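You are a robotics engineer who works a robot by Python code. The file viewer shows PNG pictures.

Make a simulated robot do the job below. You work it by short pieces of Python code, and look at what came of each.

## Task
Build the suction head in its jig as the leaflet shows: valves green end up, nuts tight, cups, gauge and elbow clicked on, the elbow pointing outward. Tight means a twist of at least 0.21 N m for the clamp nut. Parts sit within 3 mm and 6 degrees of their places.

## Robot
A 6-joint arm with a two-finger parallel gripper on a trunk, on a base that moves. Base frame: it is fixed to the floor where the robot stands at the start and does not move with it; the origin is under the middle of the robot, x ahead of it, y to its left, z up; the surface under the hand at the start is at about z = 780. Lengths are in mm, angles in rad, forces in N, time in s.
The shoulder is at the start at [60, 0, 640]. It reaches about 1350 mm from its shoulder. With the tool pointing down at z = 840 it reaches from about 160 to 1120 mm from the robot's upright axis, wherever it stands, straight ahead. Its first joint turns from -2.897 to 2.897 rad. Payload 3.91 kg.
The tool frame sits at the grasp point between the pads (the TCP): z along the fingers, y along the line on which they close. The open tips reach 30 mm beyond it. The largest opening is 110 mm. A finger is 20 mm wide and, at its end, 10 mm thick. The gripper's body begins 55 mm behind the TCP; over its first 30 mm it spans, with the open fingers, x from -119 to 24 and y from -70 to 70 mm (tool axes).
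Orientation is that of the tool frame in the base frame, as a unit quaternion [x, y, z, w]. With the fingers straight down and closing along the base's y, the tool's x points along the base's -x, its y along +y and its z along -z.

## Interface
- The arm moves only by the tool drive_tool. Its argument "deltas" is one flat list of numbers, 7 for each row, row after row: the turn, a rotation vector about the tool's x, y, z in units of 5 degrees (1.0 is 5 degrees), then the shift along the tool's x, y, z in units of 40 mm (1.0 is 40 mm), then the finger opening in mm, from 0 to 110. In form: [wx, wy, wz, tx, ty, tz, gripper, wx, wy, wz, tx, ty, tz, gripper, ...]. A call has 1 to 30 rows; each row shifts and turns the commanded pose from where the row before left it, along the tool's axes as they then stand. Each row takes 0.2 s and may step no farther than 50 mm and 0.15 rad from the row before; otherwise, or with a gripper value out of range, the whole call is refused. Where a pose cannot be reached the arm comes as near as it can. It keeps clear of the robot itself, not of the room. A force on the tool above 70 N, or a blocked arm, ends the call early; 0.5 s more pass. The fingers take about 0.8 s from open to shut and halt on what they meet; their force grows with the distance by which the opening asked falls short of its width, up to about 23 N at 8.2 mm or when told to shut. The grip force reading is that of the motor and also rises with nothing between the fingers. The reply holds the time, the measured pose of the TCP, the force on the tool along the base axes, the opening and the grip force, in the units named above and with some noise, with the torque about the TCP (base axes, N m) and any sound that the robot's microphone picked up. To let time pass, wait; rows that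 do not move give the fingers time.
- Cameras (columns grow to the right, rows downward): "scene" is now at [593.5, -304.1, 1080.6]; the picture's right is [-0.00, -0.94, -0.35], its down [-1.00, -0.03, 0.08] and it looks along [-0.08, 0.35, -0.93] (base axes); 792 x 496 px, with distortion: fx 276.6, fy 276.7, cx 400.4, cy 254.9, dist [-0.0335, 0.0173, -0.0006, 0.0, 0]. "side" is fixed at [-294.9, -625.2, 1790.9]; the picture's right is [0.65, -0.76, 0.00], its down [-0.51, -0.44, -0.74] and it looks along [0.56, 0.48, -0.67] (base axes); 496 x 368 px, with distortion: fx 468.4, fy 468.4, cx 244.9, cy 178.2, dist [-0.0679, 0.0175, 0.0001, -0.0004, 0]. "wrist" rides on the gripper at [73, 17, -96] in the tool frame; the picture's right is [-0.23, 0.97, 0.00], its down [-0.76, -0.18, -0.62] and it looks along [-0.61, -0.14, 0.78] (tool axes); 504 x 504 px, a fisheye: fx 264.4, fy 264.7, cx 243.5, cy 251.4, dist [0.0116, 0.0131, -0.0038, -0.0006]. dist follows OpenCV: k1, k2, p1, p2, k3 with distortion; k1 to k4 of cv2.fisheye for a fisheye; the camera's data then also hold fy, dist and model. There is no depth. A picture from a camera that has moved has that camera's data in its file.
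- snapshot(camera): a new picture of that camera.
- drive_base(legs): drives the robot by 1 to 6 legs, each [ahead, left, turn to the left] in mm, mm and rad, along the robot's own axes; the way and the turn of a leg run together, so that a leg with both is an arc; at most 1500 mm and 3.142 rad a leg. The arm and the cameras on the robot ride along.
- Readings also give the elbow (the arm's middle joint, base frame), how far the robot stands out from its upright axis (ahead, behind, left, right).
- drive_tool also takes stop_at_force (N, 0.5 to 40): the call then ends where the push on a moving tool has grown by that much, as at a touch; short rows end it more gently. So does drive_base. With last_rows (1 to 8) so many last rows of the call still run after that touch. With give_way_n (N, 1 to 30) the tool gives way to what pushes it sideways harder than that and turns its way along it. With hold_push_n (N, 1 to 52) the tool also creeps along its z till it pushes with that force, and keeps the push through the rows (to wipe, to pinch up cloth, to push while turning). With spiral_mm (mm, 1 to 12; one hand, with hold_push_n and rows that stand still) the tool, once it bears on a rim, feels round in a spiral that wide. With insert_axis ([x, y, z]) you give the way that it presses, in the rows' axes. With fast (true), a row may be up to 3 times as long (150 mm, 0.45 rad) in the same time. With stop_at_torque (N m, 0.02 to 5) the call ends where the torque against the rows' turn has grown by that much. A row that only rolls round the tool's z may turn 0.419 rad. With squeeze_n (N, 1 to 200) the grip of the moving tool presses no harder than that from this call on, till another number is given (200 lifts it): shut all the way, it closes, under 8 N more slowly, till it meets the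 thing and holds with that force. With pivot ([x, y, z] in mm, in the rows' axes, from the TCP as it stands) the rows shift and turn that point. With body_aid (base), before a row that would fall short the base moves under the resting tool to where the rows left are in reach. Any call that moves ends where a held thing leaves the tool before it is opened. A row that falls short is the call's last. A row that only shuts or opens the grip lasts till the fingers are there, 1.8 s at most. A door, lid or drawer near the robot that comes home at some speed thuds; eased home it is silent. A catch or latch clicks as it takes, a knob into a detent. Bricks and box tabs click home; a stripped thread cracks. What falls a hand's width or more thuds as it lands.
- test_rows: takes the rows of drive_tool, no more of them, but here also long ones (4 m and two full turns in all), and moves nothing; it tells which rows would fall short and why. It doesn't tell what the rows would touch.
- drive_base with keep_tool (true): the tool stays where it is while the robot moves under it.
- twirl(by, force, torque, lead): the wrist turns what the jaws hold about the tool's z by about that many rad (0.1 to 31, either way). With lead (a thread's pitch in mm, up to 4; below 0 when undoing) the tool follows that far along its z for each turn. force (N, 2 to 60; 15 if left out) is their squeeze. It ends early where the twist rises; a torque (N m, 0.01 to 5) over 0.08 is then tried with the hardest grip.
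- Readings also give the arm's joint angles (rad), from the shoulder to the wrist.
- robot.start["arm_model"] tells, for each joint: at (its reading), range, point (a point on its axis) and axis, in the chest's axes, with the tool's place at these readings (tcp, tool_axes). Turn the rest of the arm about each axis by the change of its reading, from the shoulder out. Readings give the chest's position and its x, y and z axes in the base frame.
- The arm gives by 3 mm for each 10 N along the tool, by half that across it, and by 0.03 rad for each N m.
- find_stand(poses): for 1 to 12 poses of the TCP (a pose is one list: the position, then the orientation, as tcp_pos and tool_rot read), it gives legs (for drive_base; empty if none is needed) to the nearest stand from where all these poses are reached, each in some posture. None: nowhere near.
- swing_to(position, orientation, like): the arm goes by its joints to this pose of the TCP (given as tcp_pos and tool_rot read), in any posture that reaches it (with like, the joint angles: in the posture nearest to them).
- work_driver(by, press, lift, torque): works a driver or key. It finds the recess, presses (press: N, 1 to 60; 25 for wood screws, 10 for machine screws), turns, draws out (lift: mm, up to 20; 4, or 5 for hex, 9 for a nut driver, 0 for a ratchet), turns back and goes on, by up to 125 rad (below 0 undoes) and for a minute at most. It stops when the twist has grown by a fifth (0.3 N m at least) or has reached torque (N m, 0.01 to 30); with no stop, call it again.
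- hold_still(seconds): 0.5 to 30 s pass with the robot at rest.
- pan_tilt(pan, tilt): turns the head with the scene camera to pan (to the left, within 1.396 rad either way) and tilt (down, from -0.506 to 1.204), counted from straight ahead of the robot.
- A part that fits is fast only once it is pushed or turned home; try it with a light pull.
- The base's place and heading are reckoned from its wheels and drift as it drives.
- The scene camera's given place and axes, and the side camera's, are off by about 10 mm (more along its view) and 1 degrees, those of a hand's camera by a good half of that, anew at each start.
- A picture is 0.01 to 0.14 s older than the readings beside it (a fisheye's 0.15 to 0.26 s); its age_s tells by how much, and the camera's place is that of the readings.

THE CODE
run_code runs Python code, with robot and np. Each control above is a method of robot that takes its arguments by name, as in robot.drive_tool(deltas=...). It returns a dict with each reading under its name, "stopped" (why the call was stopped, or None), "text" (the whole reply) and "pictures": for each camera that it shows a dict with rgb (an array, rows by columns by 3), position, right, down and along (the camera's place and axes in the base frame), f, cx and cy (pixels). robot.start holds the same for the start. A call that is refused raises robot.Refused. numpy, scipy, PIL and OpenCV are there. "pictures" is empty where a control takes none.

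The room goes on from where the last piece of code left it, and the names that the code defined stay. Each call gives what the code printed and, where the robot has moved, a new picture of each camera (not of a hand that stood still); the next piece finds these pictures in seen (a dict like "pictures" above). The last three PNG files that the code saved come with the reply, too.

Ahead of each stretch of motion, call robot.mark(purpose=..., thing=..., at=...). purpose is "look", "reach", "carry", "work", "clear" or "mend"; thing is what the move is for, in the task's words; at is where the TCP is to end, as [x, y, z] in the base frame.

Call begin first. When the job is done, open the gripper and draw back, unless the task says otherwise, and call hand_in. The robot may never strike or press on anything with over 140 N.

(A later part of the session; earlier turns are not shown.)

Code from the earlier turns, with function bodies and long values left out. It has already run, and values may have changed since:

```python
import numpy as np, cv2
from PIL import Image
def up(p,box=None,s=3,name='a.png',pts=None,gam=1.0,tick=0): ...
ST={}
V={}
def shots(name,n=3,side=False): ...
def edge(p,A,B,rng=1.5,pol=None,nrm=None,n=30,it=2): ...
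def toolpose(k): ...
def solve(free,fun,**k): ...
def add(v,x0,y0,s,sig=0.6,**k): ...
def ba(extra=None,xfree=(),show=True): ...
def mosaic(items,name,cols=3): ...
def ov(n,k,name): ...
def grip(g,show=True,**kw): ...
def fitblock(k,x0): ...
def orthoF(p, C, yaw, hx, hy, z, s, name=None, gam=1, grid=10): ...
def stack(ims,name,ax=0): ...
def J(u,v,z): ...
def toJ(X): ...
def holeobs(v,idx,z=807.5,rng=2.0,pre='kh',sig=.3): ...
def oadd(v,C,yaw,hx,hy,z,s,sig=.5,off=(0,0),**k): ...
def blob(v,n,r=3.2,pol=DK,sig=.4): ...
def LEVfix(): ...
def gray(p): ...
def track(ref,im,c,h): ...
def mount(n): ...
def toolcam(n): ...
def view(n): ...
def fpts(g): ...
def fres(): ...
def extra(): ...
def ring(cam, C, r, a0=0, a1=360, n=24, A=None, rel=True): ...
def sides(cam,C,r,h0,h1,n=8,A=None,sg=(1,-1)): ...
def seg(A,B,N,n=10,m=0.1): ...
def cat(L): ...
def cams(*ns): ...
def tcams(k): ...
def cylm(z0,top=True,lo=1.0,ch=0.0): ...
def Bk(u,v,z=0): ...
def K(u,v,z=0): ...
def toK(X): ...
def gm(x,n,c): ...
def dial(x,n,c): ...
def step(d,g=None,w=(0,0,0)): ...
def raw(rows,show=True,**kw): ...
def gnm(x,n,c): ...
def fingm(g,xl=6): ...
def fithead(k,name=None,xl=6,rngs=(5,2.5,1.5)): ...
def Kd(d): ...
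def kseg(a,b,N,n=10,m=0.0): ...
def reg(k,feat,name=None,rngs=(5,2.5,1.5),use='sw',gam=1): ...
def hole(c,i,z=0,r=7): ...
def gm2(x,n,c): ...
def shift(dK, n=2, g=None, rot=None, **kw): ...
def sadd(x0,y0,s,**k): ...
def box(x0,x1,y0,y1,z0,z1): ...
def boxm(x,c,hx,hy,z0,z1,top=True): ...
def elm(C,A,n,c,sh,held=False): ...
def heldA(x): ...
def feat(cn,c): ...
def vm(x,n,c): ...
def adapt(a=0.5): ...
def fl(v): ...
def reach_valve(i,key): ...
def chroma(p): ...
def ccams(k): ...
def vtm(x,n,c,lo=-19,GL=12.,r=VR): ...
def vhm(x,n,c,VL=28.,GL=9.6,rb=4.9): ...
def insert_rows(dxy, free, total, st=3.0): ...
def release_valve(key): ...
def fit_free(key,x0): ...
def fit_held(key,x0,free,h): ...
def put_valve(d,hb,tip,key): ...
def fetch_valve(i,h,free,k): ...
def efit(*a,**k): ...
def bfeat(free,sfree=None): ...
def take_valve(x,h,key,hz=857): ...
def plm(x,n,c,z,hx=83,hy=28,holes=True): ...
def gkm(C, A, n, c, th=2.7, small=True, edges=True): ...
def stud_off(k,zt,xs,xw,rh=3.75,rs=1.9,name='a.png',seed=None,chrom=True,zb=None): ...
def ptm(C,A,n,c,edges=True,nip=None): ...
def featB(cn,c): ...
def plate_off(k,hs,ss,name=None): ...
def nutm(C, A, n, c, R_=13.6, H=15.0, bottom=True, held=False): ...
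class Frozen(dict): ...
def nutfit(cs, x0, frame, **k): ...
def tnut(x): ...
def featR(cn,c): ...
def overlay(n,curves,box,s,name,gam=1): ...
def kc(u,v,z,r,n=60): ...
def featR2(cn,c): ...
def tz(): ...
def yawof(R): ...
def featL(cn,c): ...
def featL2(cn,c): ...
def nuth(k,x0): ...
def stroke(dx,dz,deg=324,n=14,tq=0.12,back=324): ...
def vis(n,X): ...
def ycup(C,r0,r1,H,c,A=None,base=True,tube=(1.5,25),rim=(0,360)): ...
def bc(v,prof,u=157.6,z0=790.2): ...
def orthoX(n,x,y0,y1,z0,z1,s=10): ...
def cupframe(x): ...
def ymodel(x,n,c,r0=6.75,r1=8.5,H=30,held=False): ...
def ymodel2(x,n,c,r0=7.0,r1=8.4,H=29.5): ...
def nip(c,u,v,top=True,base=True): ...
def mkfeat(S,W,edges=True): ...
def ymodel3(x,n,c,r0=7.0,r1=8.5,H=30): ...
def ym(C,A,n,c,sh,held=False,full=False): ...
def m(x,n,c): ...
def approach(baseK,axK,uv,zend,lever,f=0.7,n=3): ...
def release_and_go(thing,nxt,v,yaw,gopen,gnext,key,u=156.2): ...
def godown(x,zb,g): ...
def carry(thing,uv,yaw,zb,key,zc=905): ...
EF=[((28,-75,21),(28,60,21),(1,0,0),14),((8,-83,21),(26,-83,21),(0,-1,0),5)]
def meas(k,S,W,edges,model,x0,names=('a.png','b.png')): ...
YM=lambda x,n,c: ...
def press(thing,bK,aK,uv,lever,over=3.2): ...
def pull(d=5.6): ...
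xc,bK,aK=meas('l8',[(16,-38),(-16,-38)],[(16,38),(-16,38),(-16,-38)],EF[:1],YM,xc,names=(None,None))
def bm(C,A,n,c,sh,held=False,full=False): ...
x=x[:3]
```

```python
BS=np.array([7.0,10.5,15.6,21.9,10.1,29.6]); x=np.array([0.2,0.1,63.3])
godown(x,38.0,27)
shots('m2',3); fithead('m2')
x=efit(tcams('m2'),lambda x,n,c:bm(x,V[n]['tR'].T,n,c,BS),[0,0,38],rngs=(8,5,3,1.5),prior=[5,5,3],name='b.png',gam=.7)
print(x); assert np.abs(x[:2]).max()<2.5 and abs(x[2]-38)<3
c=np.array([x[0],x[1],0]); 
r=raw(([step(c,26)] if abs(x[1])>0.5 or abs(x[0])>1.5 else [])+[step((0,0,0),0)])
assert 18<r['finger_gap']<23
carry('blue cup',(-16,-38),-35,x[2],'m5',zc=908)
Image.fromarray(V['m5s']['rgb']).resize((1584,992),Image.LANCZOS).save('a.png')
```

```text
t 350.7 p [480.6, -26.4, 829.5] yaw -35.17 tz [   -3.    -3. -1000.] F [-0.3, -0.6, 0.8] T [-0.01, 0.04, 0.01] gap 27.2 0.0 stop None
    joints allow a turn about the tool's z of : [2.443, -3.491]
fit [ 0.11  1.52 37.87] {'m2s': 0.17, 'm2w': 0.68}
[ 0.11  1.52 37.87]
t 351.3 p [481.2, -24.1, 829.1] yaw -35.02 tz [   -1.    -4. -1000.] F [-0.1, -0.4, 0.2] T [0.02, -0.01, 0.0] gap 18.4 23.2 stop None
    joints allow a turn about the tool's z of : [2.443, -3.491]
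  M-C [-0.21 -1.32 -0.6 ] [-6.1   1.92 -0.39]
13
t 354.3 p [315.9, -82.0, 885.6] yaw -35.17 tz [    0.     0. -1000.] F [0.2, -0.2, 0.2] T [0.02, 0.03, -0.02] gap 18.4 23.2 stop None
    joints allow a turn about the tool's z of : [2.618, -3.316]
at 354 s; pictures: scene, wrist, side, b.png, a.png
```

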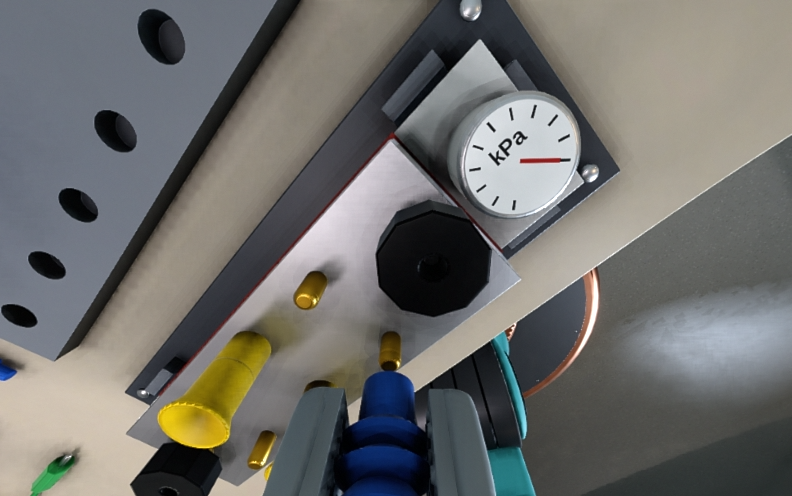

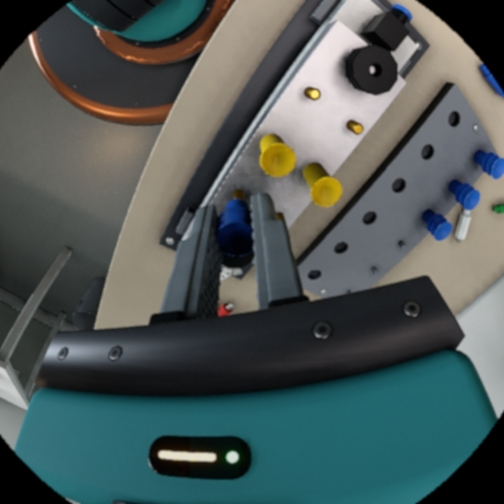

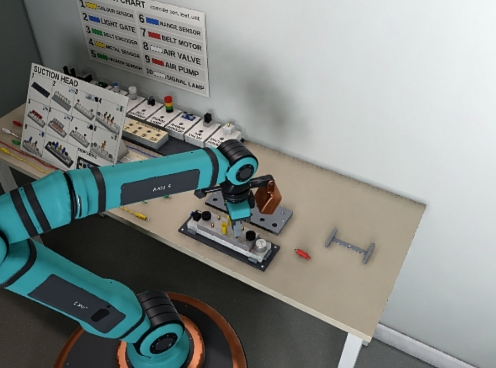

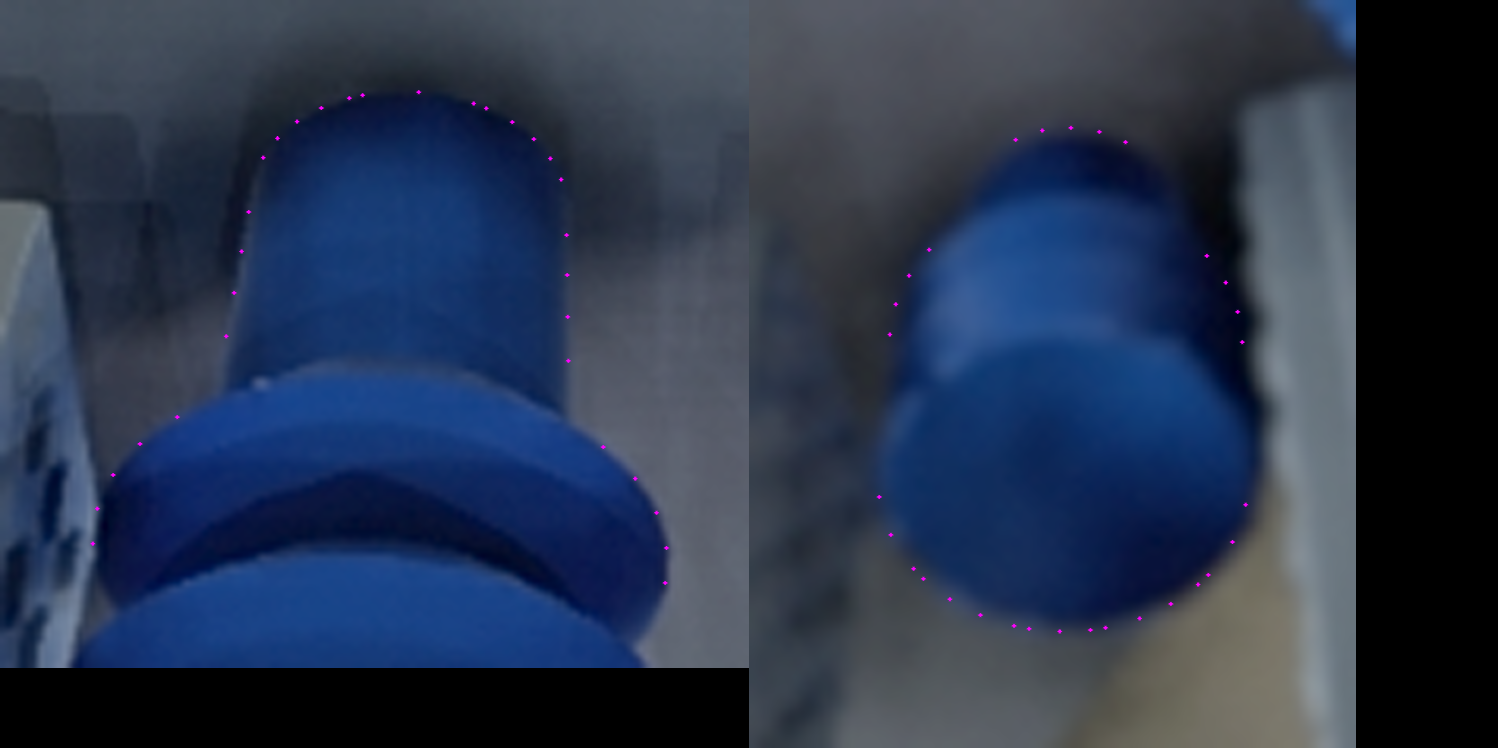

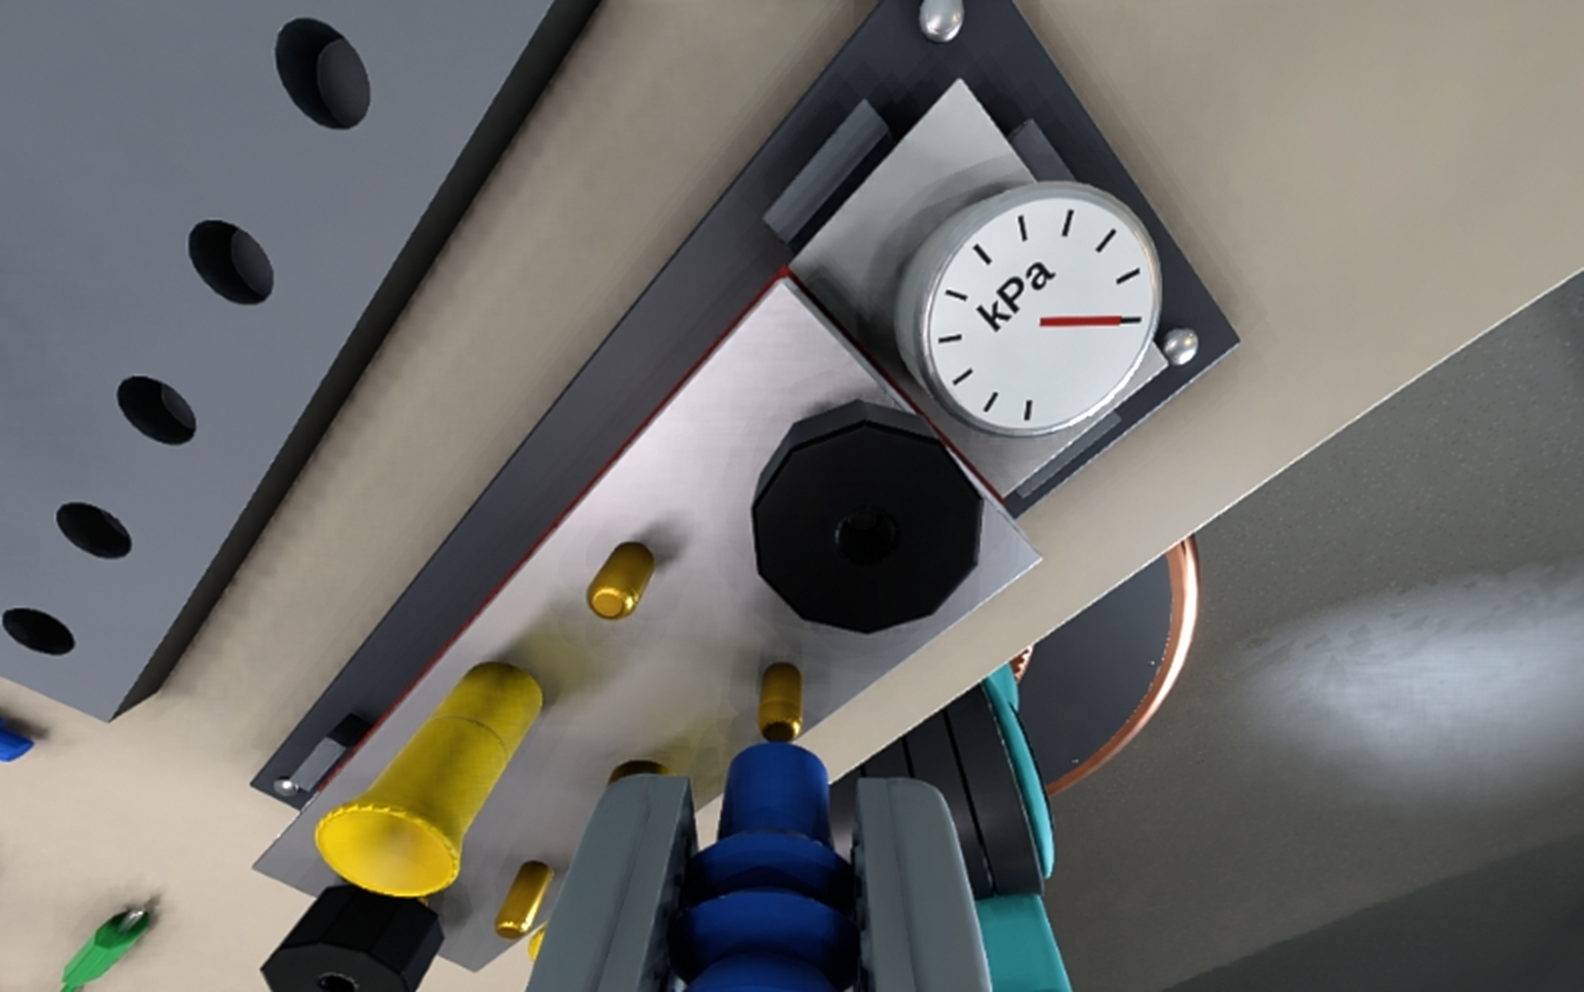

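```python
def bmh(C,A,n,c,sh):
    r0,ra,ha,hb,r1,H=sh; U=lambda h:C+A@[0,0,h]
    if n[-1]=='s':
        return [ring(c,C,r0,-70,-25,5,A=A),ring(c,C,r0,25,70,5,A=A),sides(c,C,r0,1.5,8,5,A=A),ring(c,U(ha),ra,-55,-40,3,A=A),ring(c,U(ha),ra,40,55,3,A=A),ring(c,U(hb),ra,-40,40,8,A=A)]
    return [ring(c,U(H),r1,135,225,8,A=A),ring(c,C,r0,-50,-25,3,A=A),ring(c,C,r0,25,50,3,A=A),ring(c,U(ha),ra,-62,-45,3,A=A)]
BM=lambda x,n,c:bmh(*cupframe(x),n,c,BS)
# bias check on the upright cup in the rack
xb_=efit(tcams('m2'),BM,[0.11,1.52,37.87,0,0],rngs=(5,3,1.5),prior=[3,3,3,.05,.05],name=None); print('rack',xb_,(V['m2s']['tR']@cupframe(xb_)[1][:,2])*1000)
E2=[((-28,-80,21),(-28,-45,21),(-1,0,0),8),((28,-80,21),(28,30,21),(1,0,0),12),((-27,-83,21),(-18,-83,21),(0,-1,0),4),((14,-83,21),(27,-83,21),(0,-1,0),4)]
xc,bK,aK=meas('m5',[(16,-38),(-16,-38,False),(-16,38)],[(16,38),(-16,38)],E2,BM,[0,0,37.8,0,0])
```

```text
fit [ 0.35  1.58 38.04 -0.01  0.01] {'m2s': 0.22, 'm2w': 0.51}
rack [ 0.35  1.58 38.04 -0.01  0.01] [  6.72  -6.06 999.96]
fit [-0.65 -0.37  0.22  1.15 -1.58 -0.81 -0.07  0.63] {'m5s': 0.43, 'm5w': 0.12}
fit [ 0.23  0.21 37.3  -0.    0.01] {'m5s': 0.24, 'm5w': 0.74}
TCP K [-16.92 -37.87  78.27] cup base K [-16.91 -37.63  40.97] in tool [ 0.23  0.21 37.3  -0.    0.01] axis K [  3.23  -6.09 999.98]
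at 354 s; pictures: a.png, b.png
```

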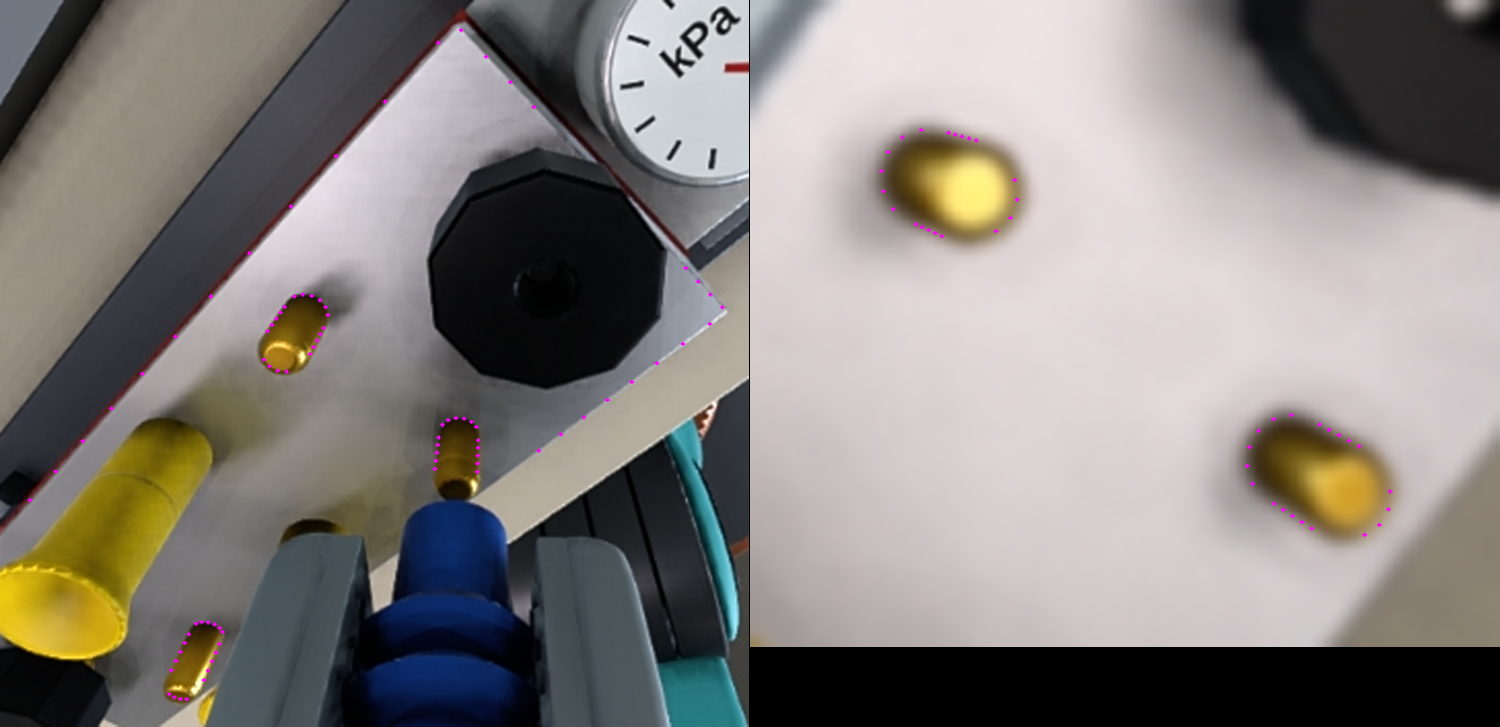

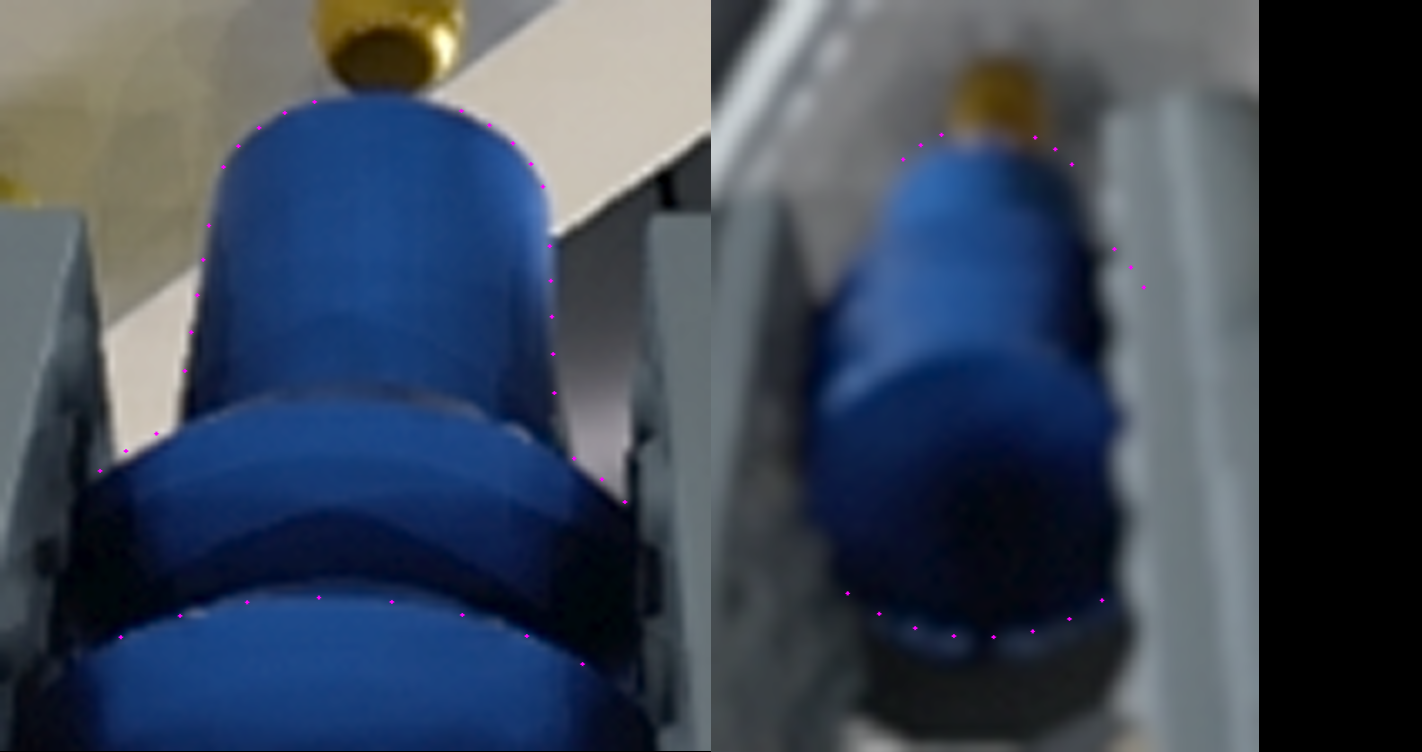

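```python
def bmh(C,A,n,c,sh):
    r0,ra,ha,hb,r1,H=sh; U=lambda h:C+A@[0,0,h]
    if n[-1]=='s':
        return [ring(c,C,r0,-70,-25,5,A=A),ring(c,C,r0,25,70,5,A=A),sides(c,C,r0,1.5,8,5,A=A),ring(c,U(ha),ra,-55,-40,3,A=A),ring(c,U(ha),ra,40,55,3,A=A),ring(c,U(hb),ra,-40,40,8,A=A)]
    return [ring(c,U(H),r1,135,225,8,A=A),ring(c,C,r0,-50,-25,3,A=A),ring(c,C,r0,25,50,3,A=A),ring(c,U(ha),ra,50,70,3,A=A)]
xc,bK,aK=meas('m5',[(16,-38),(-16,-38,False),(-16,38)],[(16,38),(-16,38)],E2,BM,[0,0,37.8,0,0],names=(None,'a.png'))
assert np.hypot(bK[0]+16,bK[1]+38)<2.5
r=press('blue cup',bK,aK,(-16.25,-37.85),xc[2],over=3.0)
shots('m7',3); fithead('m7',xl=6)
xc,bK,aK=meas('m7',[(16,-38)],[(16,38),(-16,38)],E2,BM,xc,names=(None,'b.png'))
```

```text
fit [-0.59 -0.4   0.12  0.75 -1.35 -1.32  0.01  0.29] {'m5s': 0.42, 'm5w': 0.13}
fit [ 0.25  0.21 37.25 -0.    0.01] {'m5s': 0.16, 'm5w': 1.13}
TCP K [-16.86 -37.91  78.17] cup base K [-16.87 -37.64  40.92] in tool [ 0.25  0.21 37.25 -0.    0.01] axis K [  5.14  -5.5  999.97]
t 356.6 p [317.1, -82.2, 866.7] yaw -35.17 tz [   -3.    -1. -1000.] F [-2.3, -0.2, 7.6] T [-0.06, 0.1, 0.02] gap 18.4 23.1 stop None
    joints allow a turn about the tool's z of : [2.618, -3.316]
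    heard : snap
moved [  1.15  -0.41 -18.9 ]
fit [-1.04 -0.14 -1.03  0.1   0.11 -0.25 -0.85  1.64] {'m7s': 0.66, 'm7w': 0.16}
fit [-0.25  0.17 36.62 -0.    0.02] {'m7s': 0.28, 'm7w': 0.23}
TCP K [-16.11 -37.98  58.12] cup base K [-15.92 -38.07  21.5 ] in tool [-0.25  0.17 36.62 -0.    0.02] axis K [ 15.36 -17.35 999.73]
at 357 s; pictures: scene, wrist, side, a.png, b.png
```

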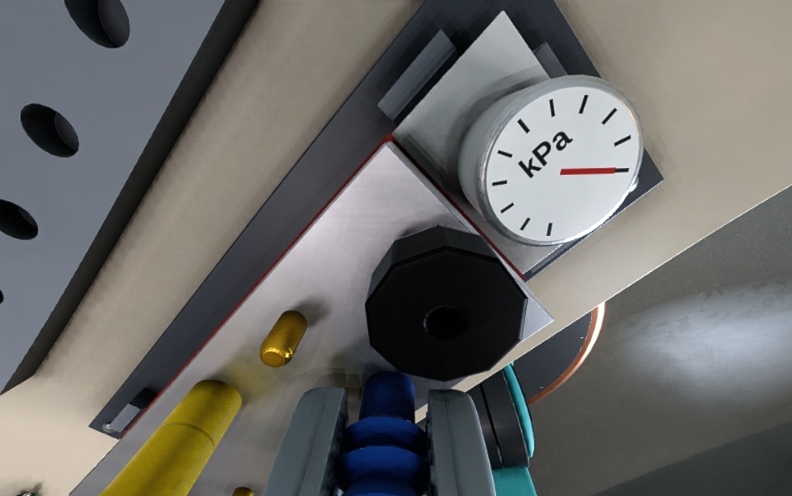

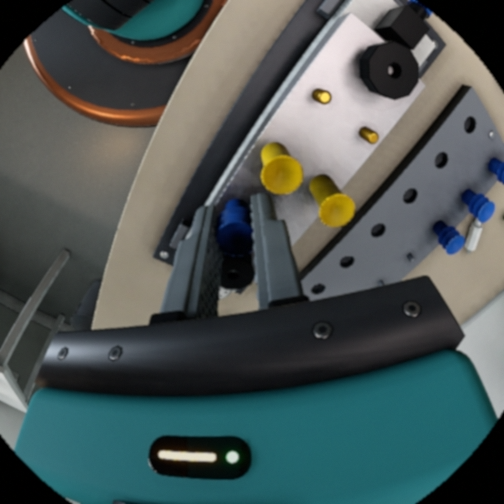

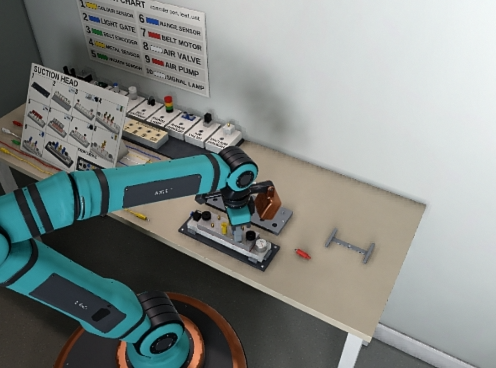

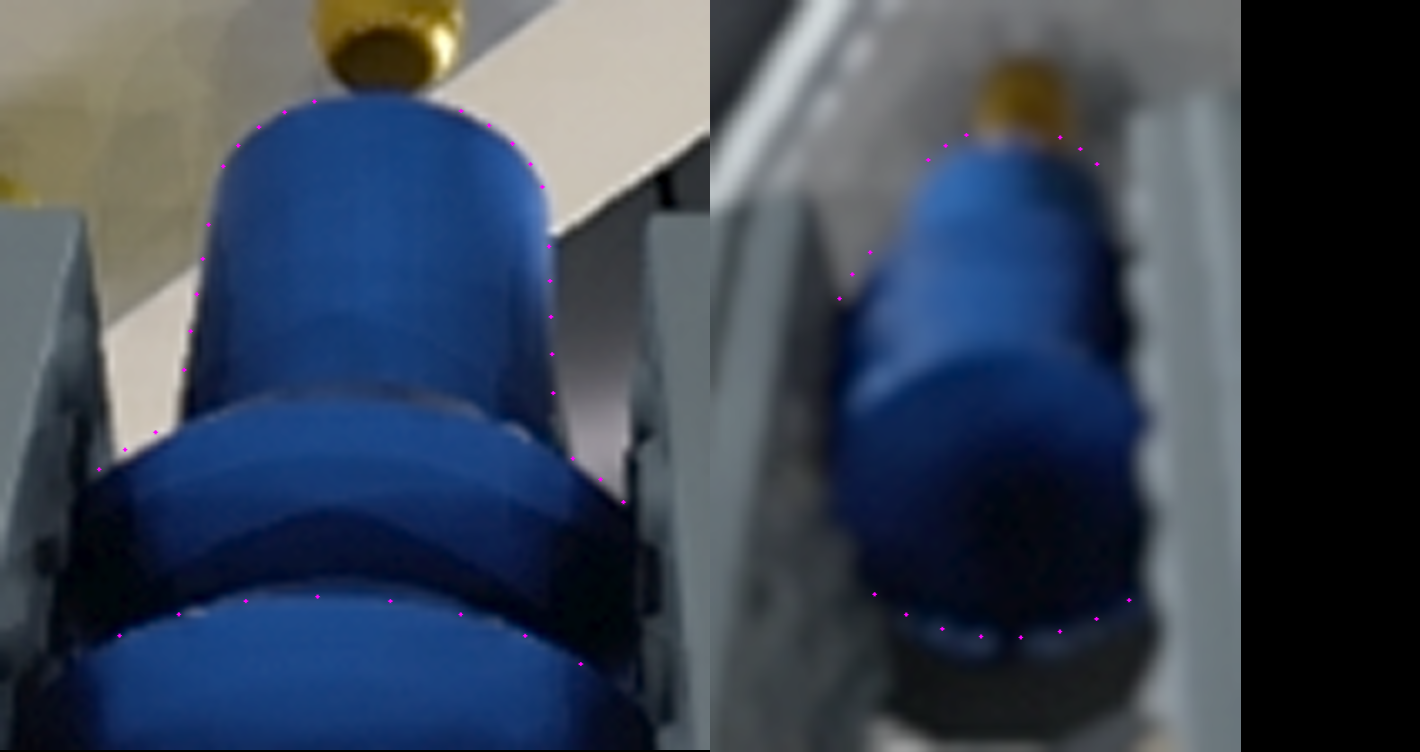

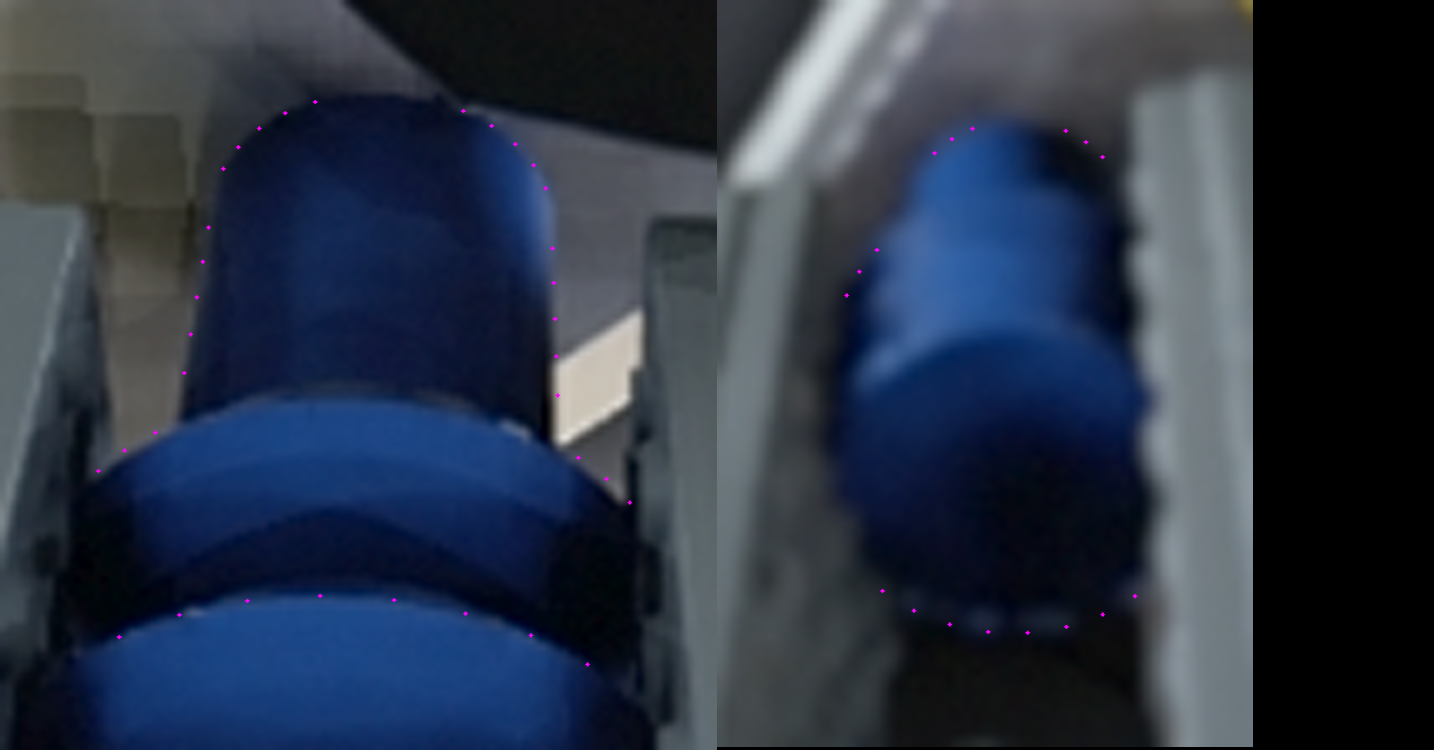

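```python
r=pull(5.0)
shots('m8',3); fithead('m8',xl=6)
xc,bK,aK=meas('m8',[(16,-38)],[(16,38),(-16,38)],E2,BM,xc,names=(None,None))
```

```text
t 357.5 p [317.4, -82.2, 867.0] yaw -35.28 tz [   -3.    -1. -1000.] F [-0.3, -0.7, -5.8] T [-0.1, 0.12, -0.01] gap 18.4 22.9 stop None
    mean force : [-0.58, -0.7, -4.52]
    joints allow a turn about the tool's z of : [2.618, -3.316]
rose 0.2999999999999545
fit [-1.76 -0.2  -1.43 -0.09 -0.42  0.38 -1.42  1.57] {'m8s': 0.53, 'm8w': 0.13}
fit [-0.22  0.26 36.65 -0.    0.02] {'m8s': 0.33, 'm8w': 0.25}
TCP K [-16.53 -37.96  58.02] cup base K [-16.28 -37.97  21.37] in tool [-0.22  0.26 36.65 -0.    0.02] axis K [ 14.77 -17.07 999.75]
at 358 s; pictures: scene, wrist, side
```

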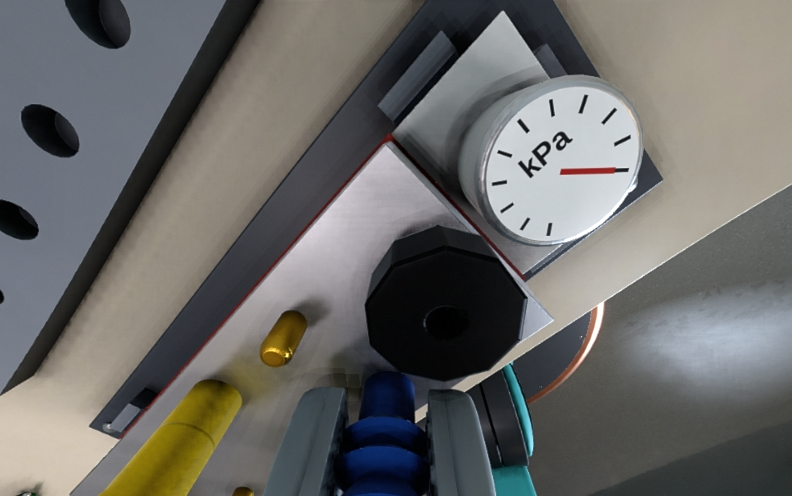

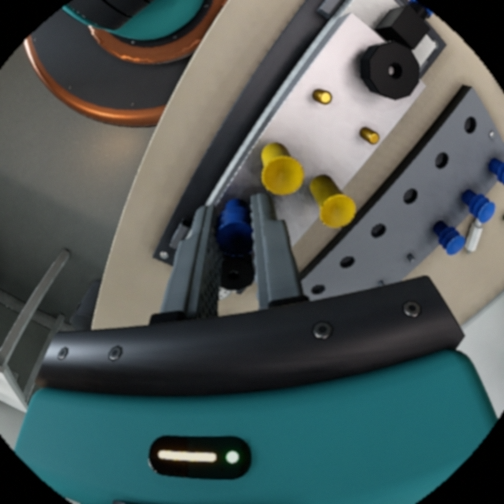

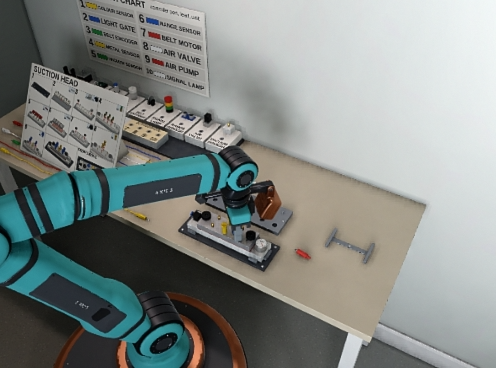

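```python
release_and_go('blue cup','second blue cup',30.7,-35,26,31,'n1',u=156.8)
x=efit(tcams('n1'),lambda x,n,c:bm(x,V[n]['tR'].T,n,c,BS,full=True),[0,0,ST['p'][2]-791],rngs=(12,7,4,2.5,1.5),prior=[5,5,3],name='a.png',gam=.7)
print(x,toK(ST['p']+ST['R']@x))
```

```text
t 358.9 p [318.2, -81.3, 866.7] yaw -35.28 tz [   -5.    -3. -1000.] F [0.3, 0.0, -0.3] T [0.01, 0.0, 0.0] gap 25.4 0.1 stop None
    mean force : [-0.52, -0.17, -0.48]
    joints allow a turn about the tool's z of : [2.618, -3.316]
9
t 361.2 p [472.7, 15.6, 857.7] yaw -35.17 tz [    4.     1. -1000.] F [0.7, -0.1, 0.6] T [-0.02, -0.01, 0.03] gap 31.6 0.1 stop None
    joints allow a turn about the tool's z of : [2.269, -3.665]
fit [-0.56  0.06 64.71] {'n1s': 0.22, 'n1w': 0.71}
[-0.56  0.06 64.71] [155.89  30.91 -14.55]
at 361 s; pictures: scene, wrist, side, a.png
```

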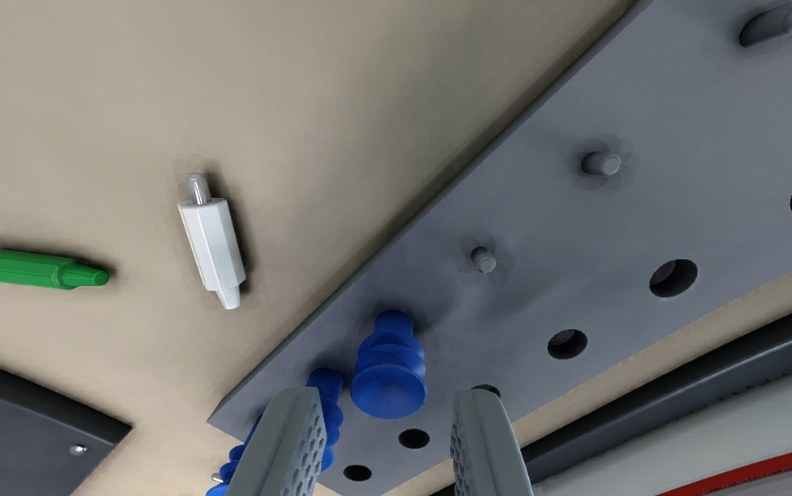

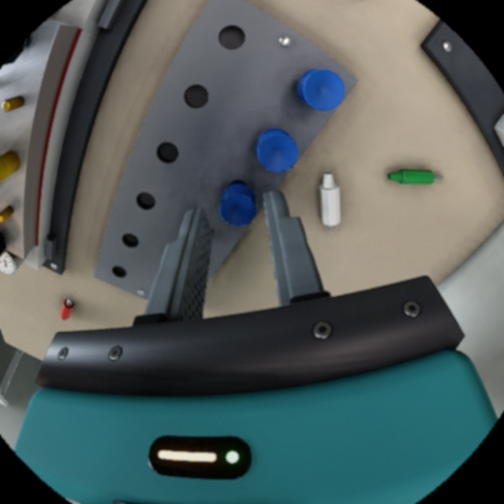

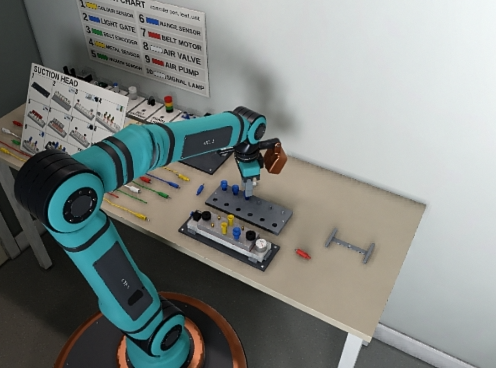

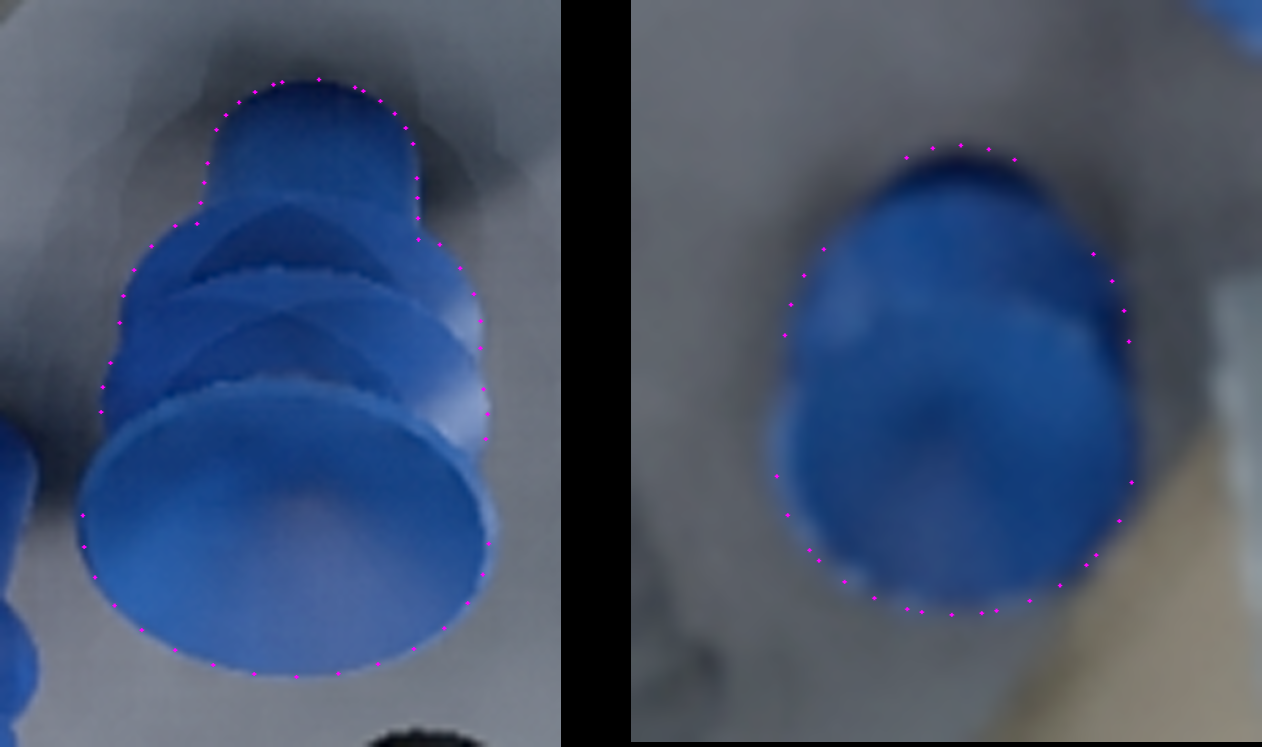

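```python
def pickblue(x,key):
    godown(x,38.0,27)
    shots(key,3); fithead(key)
    x=efit(tcams(key),lambda x,n,c:bm(x,V[n]['tR'].T,n,c,BS),[0,0,38],rngs=(8,5,3,1.5),prior=[5,5,3],name=None,gam=.7)
    print(x); assert np.abs(x[:2]).max()<2.8 and abs(x[2]-38)<3
    c=np.array([x[0],x[1],0])
    r=raw(([step(c,26)] if abs(x[1])>0.5 or abs(x[0])>1.5 else [])+[step((0,0,0),0)])
    assert 17.5<r['finger_gap']<23
    return x
x=pickblue(x,'n2')
carry('second blue cup',(16,38),-35,x[2],'n5',zc=908)
Image.fromarray(V['n5s']['rgb']).resize((1584,992),Image.LANCZOS).save('a.png')
```

```text
t 362.6 p [473.2, 14.2, 828.1] yaw -35.17 tz [    2.    -1. -1000.] F [-0.4, 0.6, 0.2] T [-0.01, -0.02, 0.01] gap 26.5 0.2 stop None
    joints allow a turn about the tool's z of : [2.269, -3.665]
fit [ 0.45  0.48 37.46] {'n2s': 0.24, 'n2w': 0.66}
[ 0.45  0.48 37.46]
t 363.2 p [474.6, 14.4, 829.7] yaw -35.17 tz [    2.    -1. -1000.] F [0.2, 0.0, 0.7] T [0.02, 0.0, 0.02] gap 18.2 22.6 stop None
    mean force : [0.16, 0.18, -0.24]
    joints allow a turn about the tool's z of : [2.269, -3.665]
  M-C [-0.44 -0.67  1.41] [-0.18 -4.56 -2.9 ]
12
t 366.1 p [333.5, -3.0, 886.0] yaw -35.17 tz [    2.    -1. -1000.] F [0.0, -0.1, -0.2] T [0.0, -0.01, -0.01] gap 18.2 22.8 stop None
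    joints allow a turn about the tool's z of : [2.269, -3.491]
at 366 s; pictures: scene, wrist, side, a.png
```

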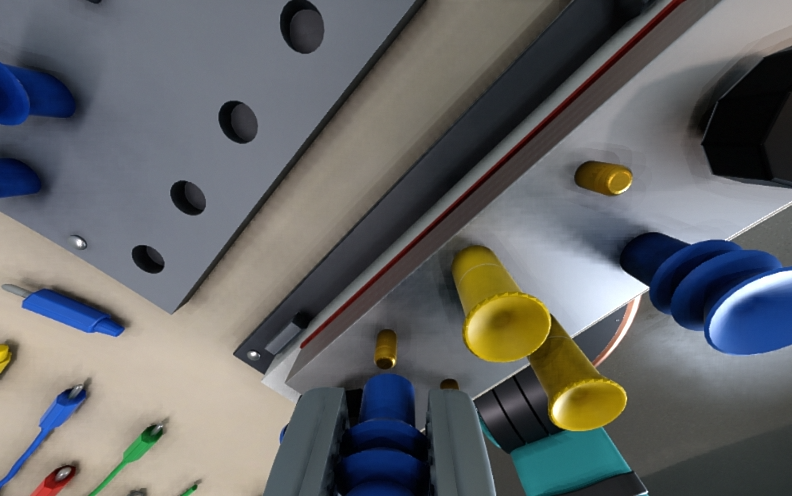

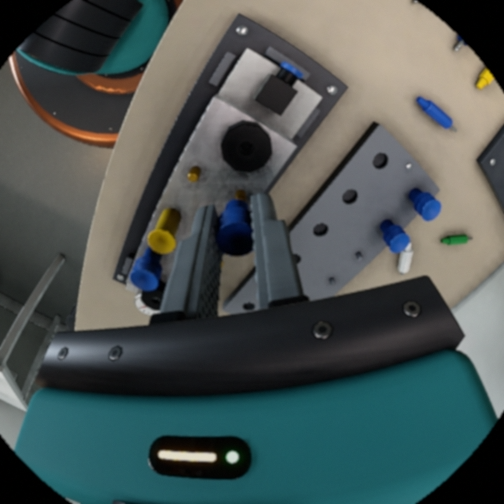

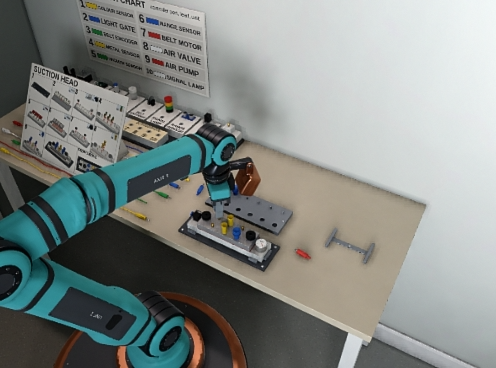

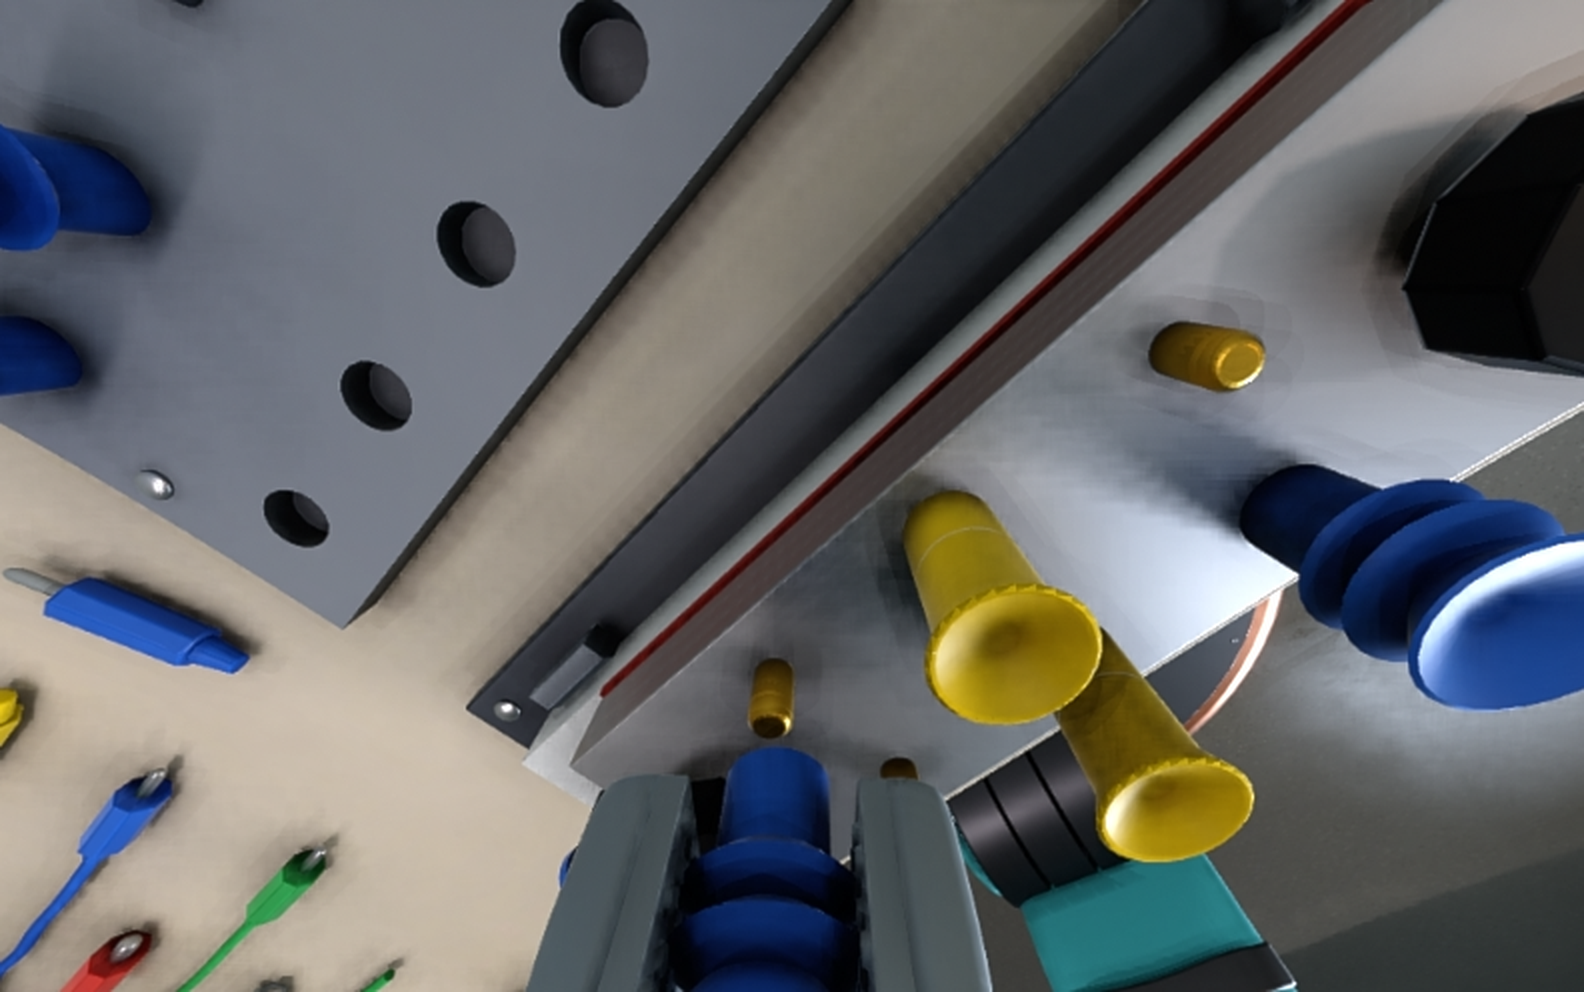

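```python
E3=[((28,-60,21),(28,75,21),(1,0,0),16),((-28,-30,21),(-28,-12,21),(-1,0,0),6),((-28,-70,21),(-28,-55,21),(-1,0,0),4)]
xc,bK,aK=meas('n5',[(16,-38),(16,38)],[(-16,38),(16,38,False)],E3,BM,[0.3,0,37.4,0,0])
```

```text
fit [-1.33  0.02 -0.46 -2.36 -0.27  1.82 -0.55  1.01] {'n5s': 0.26, 'n5w': 0.29}
fit [ 0.24  0.16 36.44  0.    0.01] {'n5s': 0.22, 'n5w': 0.86}
TCP K [13.54 37.38 78.  ] cup base K [13.62 37.68 41.55] in tool [ 0.24  0.16 36.44  0.    0.01] axis K [  6.46  -7.92 999.95]
at 366 s; pictures: a.png, b.png
```

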